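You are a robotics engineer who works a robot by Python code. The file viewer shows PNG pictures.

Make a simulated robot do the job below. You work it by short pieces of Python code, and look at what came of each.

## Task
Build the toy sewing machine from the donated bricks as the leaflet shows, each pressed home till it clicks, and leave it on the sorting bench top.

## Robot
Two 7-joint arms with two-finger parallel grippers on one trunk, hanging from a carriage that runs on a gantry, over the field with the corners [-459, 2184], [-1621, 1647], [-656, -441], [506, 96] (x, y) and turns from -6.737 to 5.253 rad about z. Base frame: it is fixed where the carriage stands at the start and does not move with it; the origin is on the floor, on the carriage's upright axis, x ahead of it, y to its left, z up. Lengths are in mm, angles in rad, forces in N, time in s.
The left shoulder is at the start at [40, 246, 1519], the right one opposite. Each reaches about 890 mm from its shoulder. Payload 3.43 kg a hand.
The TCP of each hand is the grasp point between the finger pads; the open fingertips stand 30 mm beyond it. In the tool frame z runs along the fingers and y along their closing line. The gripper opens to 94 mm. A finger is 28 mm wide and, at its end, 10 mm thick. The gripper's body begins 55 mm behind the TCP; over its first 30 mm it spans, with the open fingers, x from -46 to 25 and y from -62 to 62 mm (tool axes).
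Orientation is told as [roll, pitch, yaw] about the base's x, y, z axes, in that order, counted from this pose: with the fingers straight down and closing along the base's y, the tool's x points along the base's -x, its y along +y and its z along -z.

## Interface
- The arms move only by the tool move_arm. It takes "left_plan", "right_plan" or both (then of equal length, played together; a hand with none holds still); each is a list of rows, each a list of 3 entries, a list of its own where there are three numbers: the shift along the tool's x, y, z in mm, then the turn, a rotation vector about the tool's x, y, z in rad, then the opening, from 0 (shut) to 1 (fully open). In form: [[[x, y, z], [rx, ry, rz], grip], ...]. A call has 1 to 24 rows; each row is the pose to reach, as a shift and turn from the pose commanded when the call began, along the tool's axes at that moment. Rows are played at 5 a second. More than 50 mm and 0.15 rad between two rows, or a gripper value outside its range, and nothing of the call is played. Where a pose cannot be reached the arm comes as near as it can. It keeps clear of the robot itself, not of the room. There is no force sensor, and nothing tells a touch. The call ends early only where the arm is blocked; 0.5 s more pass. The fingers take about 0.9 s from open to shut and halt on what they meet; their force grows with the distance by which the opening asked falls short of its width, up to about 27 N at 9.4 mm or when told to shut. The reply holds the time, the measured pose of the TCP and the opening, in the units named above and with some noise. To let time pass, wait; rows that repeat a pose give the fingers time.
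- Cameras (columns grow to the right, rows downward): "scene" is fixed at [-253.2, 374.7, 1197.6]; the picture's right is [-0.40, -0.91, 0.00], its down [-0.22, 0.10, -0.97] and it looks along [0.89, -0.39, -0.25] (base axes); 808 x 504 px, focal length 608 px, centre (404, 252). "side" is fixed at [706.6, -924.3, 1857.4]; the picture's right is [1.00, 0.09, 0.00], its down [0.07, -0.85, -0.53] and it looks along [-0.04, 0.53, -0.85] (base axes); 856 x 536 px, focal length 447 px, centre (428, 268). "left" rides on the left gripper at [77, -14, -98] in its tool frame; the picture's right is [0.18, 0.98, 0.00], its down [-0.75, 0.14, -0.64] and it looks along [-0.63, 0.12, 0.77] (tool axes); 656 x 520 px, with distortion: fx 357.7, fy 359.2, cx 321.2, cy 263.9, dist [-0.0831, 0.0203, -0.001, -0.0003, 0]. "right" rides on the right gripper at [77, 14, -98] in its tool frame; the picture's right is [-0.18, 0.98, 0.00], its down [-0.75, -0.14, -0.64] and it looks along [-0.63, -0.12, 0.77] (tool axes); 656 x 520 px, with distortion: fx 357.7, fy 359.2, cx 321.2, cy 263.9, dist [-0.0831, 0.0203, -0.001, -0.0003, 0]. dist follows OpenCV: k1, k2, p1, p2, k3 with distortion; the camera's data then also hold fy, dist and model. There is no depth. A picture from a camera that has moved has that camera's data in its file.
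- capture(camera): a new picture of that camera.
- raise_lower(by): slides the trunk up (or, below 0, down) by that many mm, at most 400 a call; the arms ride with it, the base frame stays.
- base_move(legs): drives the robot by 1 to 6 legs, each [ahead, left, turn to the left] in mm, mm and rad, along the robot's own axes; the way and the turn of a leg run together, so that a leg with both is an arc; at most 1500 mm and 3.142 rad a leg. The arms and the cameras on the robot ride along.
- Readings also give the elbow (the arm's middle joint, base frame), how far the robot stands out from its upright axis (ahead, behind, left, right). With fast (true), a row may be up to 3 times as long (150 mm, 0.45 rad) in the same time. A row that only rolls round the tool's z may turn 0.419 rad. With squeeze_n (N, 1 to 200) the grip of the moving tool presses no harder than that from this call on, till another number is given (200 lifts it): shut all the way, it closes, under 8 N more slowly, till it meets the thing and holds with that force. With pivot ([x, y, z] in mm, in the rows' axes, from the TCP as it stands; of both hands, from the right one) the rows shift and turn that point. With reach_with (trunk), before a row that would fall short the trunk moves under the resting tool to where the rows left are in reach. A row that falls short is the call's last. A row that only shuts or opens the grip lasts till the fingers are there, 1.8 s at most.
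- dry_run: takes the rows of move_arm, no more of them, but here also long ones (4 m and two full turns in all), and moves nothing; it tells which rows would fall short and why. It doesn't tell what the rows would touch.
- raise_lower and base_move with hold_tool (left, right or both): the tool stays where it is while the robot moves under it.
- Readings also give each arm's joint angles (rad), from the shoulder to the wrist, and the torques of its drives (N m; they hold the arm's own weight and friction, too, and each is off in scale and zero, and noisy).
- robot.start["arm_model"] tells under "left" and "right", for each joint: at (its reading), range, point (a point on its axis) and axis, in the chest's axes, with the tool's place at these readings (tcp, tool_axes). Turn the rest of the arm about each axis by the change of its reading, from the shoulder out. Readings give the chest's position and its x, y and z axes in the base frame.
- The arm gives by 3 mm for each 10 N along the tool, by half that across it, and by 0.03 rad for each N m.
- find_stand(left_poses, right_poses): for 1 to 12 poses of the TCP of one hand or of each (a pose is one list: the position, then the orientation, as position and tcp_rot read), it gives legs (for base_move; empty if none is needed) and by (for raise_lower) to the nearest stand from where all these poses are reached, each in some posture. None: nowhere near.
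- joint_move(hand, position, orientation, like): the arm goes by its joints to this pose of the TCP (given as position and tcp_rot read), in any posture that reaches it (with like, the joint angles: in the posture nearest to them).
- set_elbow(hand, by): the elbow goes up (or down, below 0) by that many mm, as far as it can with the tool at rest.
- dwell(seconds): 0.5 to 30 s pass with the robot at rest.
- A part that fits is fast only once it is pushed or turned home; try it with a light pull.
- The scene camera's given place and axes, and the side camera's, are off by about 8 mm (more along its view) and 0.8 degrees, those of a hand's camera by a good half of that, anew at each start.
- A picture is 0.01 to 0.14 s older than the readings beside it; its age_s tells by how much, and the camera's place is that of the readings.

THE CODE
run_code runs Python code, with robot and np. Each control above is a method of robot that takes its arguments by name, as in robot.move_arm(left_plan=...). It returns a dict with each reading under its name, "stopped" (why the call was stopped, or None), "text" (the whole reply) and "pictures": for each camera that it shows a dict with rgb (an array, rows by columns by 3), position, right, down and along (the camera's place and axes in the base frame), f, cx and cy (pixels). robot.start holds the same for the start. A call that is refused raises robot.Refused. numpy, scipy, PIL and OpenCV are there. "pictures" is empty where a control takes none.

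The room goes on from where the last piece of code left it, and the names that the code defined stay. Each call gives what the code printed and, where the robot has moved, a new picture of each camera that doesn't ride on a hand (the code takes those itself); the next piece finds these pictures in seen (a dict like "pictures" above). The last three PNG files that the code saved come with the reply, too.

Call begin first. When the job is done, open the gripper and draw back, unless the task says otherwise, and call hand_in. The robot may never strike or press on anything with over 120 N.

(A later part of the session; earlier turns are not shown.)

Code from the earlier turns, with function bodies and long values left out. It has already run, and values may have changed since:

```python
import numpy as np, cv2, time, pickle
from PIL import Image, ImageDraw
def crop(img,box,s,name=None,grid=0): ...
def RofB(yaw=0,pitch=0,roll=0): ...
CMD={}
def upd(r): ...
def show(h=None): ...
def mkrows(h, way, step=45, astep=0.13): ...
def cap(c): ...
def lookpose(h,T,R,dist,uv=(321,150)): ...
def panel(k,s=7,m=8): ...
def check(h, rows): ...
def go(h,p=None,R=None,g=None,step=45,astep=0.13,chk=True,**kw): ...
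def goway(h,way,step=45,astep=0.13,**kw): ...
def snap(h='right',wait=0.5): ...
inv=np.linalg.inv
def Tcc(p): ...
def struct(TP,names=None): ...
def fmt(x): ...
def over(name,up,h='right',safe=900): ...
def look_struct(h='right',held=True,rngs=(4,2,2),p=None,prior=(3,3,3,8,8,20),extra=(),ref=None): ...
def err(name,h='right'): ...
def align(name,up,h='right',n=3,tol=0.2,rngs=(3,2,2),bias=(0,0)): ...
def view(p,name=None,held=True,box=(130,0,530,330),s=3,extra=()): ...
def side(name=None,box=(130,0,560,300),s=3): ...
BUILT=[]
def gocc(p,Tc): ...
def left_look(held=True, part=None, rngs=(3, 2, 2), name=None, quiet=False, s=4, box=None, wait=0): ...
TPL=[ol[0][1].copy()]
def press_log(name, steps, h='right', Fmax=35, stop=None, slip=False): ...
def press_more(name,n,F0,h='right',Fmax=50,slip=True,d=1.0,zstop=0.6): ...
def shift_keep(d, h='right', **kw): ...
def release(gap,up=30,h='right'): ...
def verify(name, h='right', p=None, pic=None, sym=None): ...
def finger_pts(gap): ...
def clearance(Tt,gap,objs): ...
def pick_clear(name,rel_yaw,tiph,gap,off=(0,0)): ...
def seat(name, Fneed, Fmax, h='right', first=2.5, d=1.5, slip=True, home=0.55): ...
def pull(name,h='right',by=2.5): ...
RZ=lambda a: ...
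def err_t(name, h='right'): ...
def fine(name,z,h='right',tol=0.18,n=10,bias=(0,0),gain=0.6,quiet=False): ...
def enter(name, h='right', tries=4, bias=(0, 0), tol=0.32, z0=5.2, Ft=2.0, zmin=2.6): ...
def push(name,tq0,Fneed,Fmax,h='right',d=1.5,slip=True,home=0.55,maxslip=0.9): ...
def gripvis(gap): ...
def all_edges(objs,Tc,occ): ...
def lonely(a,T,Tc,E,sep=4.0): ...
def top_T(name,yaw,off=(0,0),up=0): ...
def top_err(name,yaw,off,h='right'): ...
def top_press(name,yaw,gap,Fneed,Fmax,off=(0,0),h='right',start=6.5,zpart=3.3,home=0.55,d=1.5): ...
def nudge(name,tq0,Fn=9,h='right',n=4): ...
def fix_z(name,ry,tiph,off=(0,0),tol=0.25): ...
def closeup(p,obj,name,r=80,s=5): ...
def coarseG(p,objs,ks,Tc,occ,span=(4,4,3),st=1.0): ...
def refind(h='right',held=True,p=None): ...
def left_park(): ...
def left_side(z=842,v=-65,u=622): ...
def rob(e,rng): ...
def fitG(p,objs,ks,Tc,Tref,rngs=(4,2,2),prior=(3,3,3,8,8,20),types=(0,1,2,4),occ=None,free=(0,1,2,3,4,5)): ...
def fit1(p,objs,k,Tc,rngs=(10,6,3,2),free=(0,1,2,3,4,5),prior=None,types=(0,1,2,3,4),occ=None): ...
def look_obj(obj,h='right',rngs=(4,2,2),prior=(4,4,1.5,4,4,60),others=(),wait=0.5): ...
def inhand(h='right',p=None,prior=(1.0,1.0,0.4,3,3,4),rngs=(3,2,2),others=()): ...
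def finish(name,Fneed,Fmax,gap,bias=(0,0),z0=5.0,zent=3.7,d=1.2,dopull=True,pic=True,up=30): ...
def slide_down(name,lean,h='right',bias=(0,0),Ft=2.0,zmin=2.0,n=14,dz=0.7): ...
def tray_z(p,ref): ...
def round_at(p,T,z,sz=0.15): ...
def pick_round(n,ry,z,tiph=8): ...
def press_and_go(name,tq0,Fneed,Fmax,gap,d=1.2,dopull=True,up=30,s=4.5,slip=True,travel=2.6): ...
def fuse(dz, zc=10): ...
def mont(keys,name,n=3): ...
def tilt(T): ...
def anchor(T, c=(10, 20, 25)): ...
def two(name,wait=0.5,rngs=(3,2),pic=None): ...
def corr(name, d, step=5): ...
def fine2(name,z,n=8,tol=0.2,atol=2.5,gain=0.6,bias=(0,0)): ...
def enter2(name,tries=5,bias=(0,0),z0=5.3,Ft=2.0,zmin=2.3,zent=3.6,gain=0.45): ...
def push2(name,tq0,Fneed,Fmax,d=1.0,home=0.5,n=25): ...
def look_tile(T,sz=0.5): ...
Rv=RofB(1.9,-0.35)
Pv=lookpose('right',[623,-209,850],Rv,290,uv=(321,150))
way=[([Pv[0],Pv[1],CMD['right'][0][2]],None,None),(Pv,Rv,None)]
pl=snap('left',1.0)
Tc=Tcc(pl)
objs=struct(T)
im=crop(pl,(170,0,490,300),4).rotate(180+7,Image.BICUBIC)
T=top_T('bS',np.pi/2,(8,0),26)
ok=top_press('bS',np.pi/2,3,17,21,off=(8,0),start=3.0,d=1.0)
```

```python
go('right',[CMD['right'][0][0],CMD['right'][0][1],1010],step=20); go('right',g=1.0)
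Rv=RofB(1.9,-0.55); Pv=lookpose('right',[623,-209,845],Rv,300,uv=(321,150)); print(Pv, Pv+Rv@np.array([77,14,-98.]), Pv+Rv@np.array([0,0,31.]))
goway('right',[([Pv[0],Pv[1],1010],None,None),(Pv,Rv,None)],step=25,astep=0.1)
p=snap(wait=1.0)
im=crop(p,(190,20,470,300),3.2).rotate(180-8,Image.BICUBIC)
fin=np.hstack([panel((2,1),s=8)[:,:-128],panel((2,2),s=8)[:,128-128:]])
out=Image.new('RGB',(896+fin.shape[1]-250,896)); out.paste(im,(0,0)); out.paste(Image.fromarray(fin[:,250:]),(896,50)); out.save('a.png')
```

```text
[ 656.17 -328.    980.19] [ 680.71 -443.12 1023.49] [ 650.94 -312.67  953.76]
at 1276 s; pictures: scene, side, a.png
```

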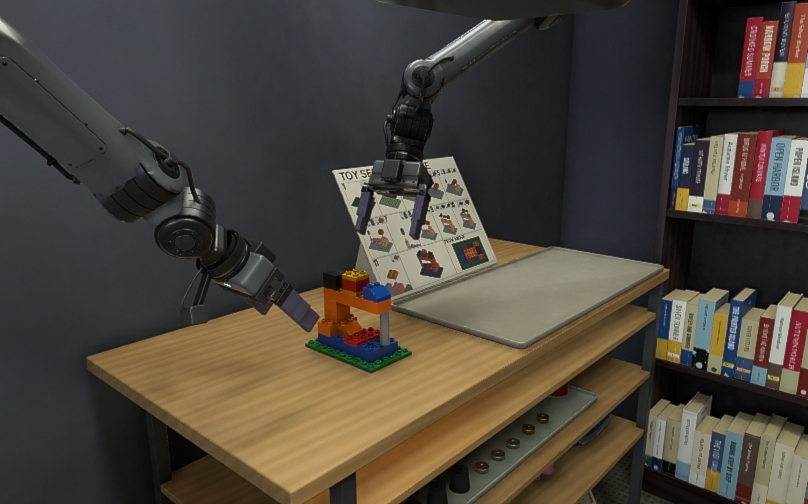

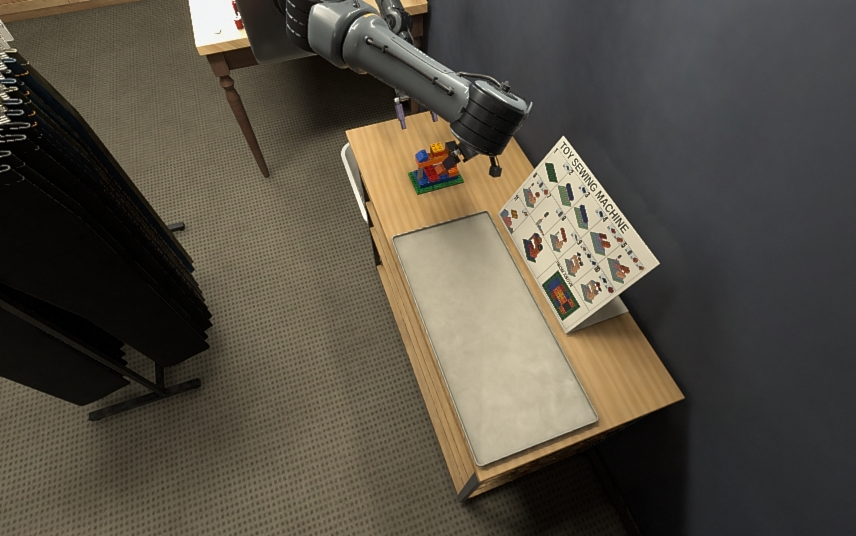

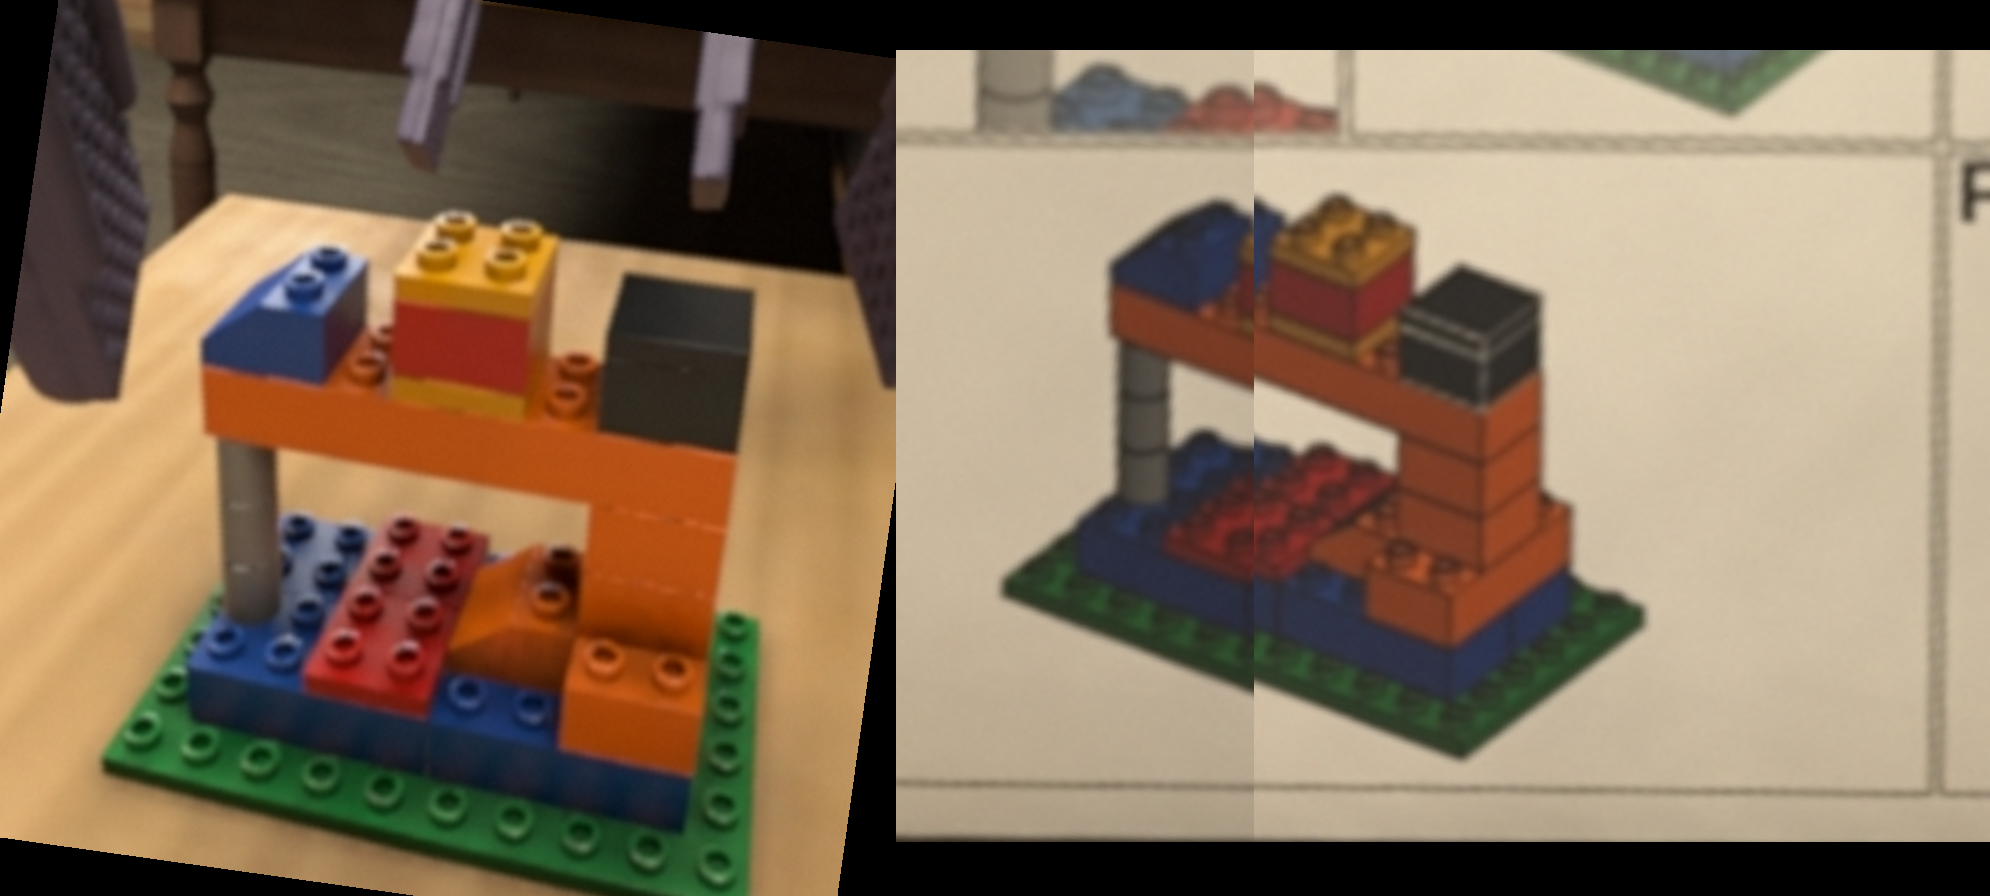

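```python
goway('right',[([600,-420,1040],RofB(1.57,-0.2),None),([500,-560,1060],RofB(1.2),None)],step=35,astep=0.1)
left_park(); upd(robot.dwell(seconds=3)); show()
s1=cap('side')['rgb']; s0=robot.start['pictures']['side']['rgb']; c1=cap('scene')['rgb']; c0=robot.start['pictures']['scene']['rgb']
out=Image.new('RGB',(1712,1040)); out.paste(Image.fromarray(s0),(0,0)); out.paste(Image.fromarray(s1),(856,0)); out.paste(Image.fromarray(c0),(0,536)); out.paste(Image.fromarray(c1),(856,536)); out.save('a.png')
```

```text
left pos [ 597.44  200.19 1080.6 ] rpy [0.003, -0.747, -1.577] gap 94.1 cmd-meas [ 2.56 -0.19 -0.6 ] q [1.44, 1.597, -1.972, 2.108, -0.775, 0.415, 0.469]
right pos [ 501.46 -558.67 1062.2 ] rpy [0.002, -0.003, 1.196] gap 94.0 cmd-meas [-1.46 -1.33 -2.2 ] q [1.417, 1.843, -1.915, 2.36, -1.18, -0.307, 0.822]
at 1283 s; pictures: scene, side, a.png
```

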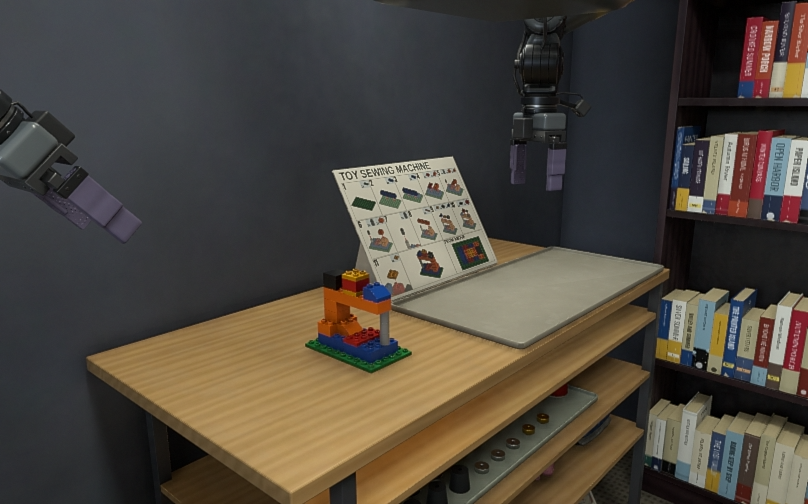

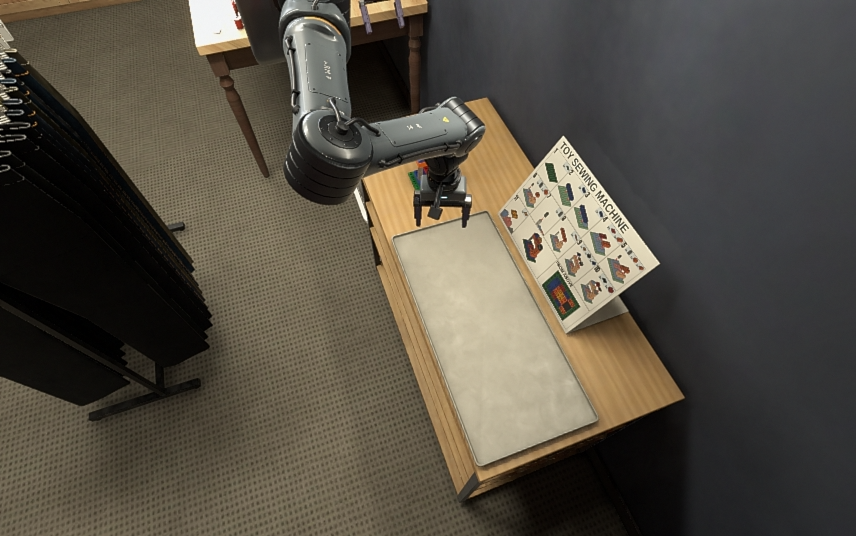

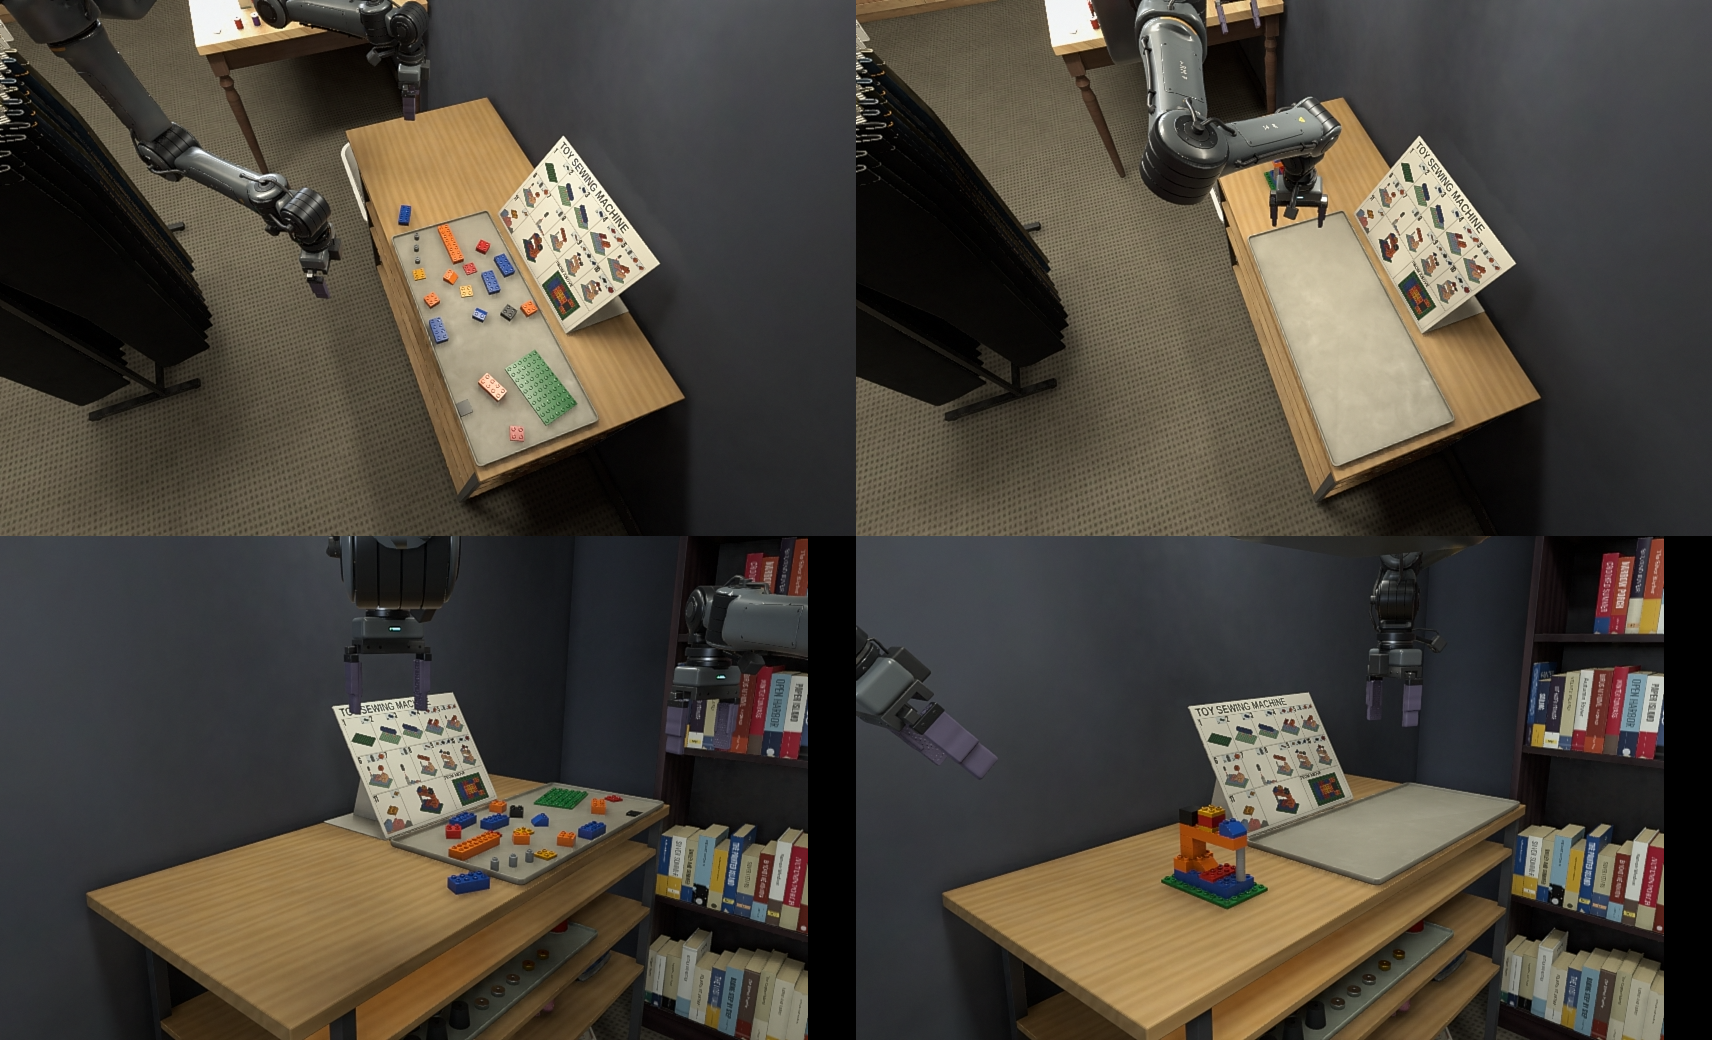

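Request:
hand_in()

```text
Handed in.
```

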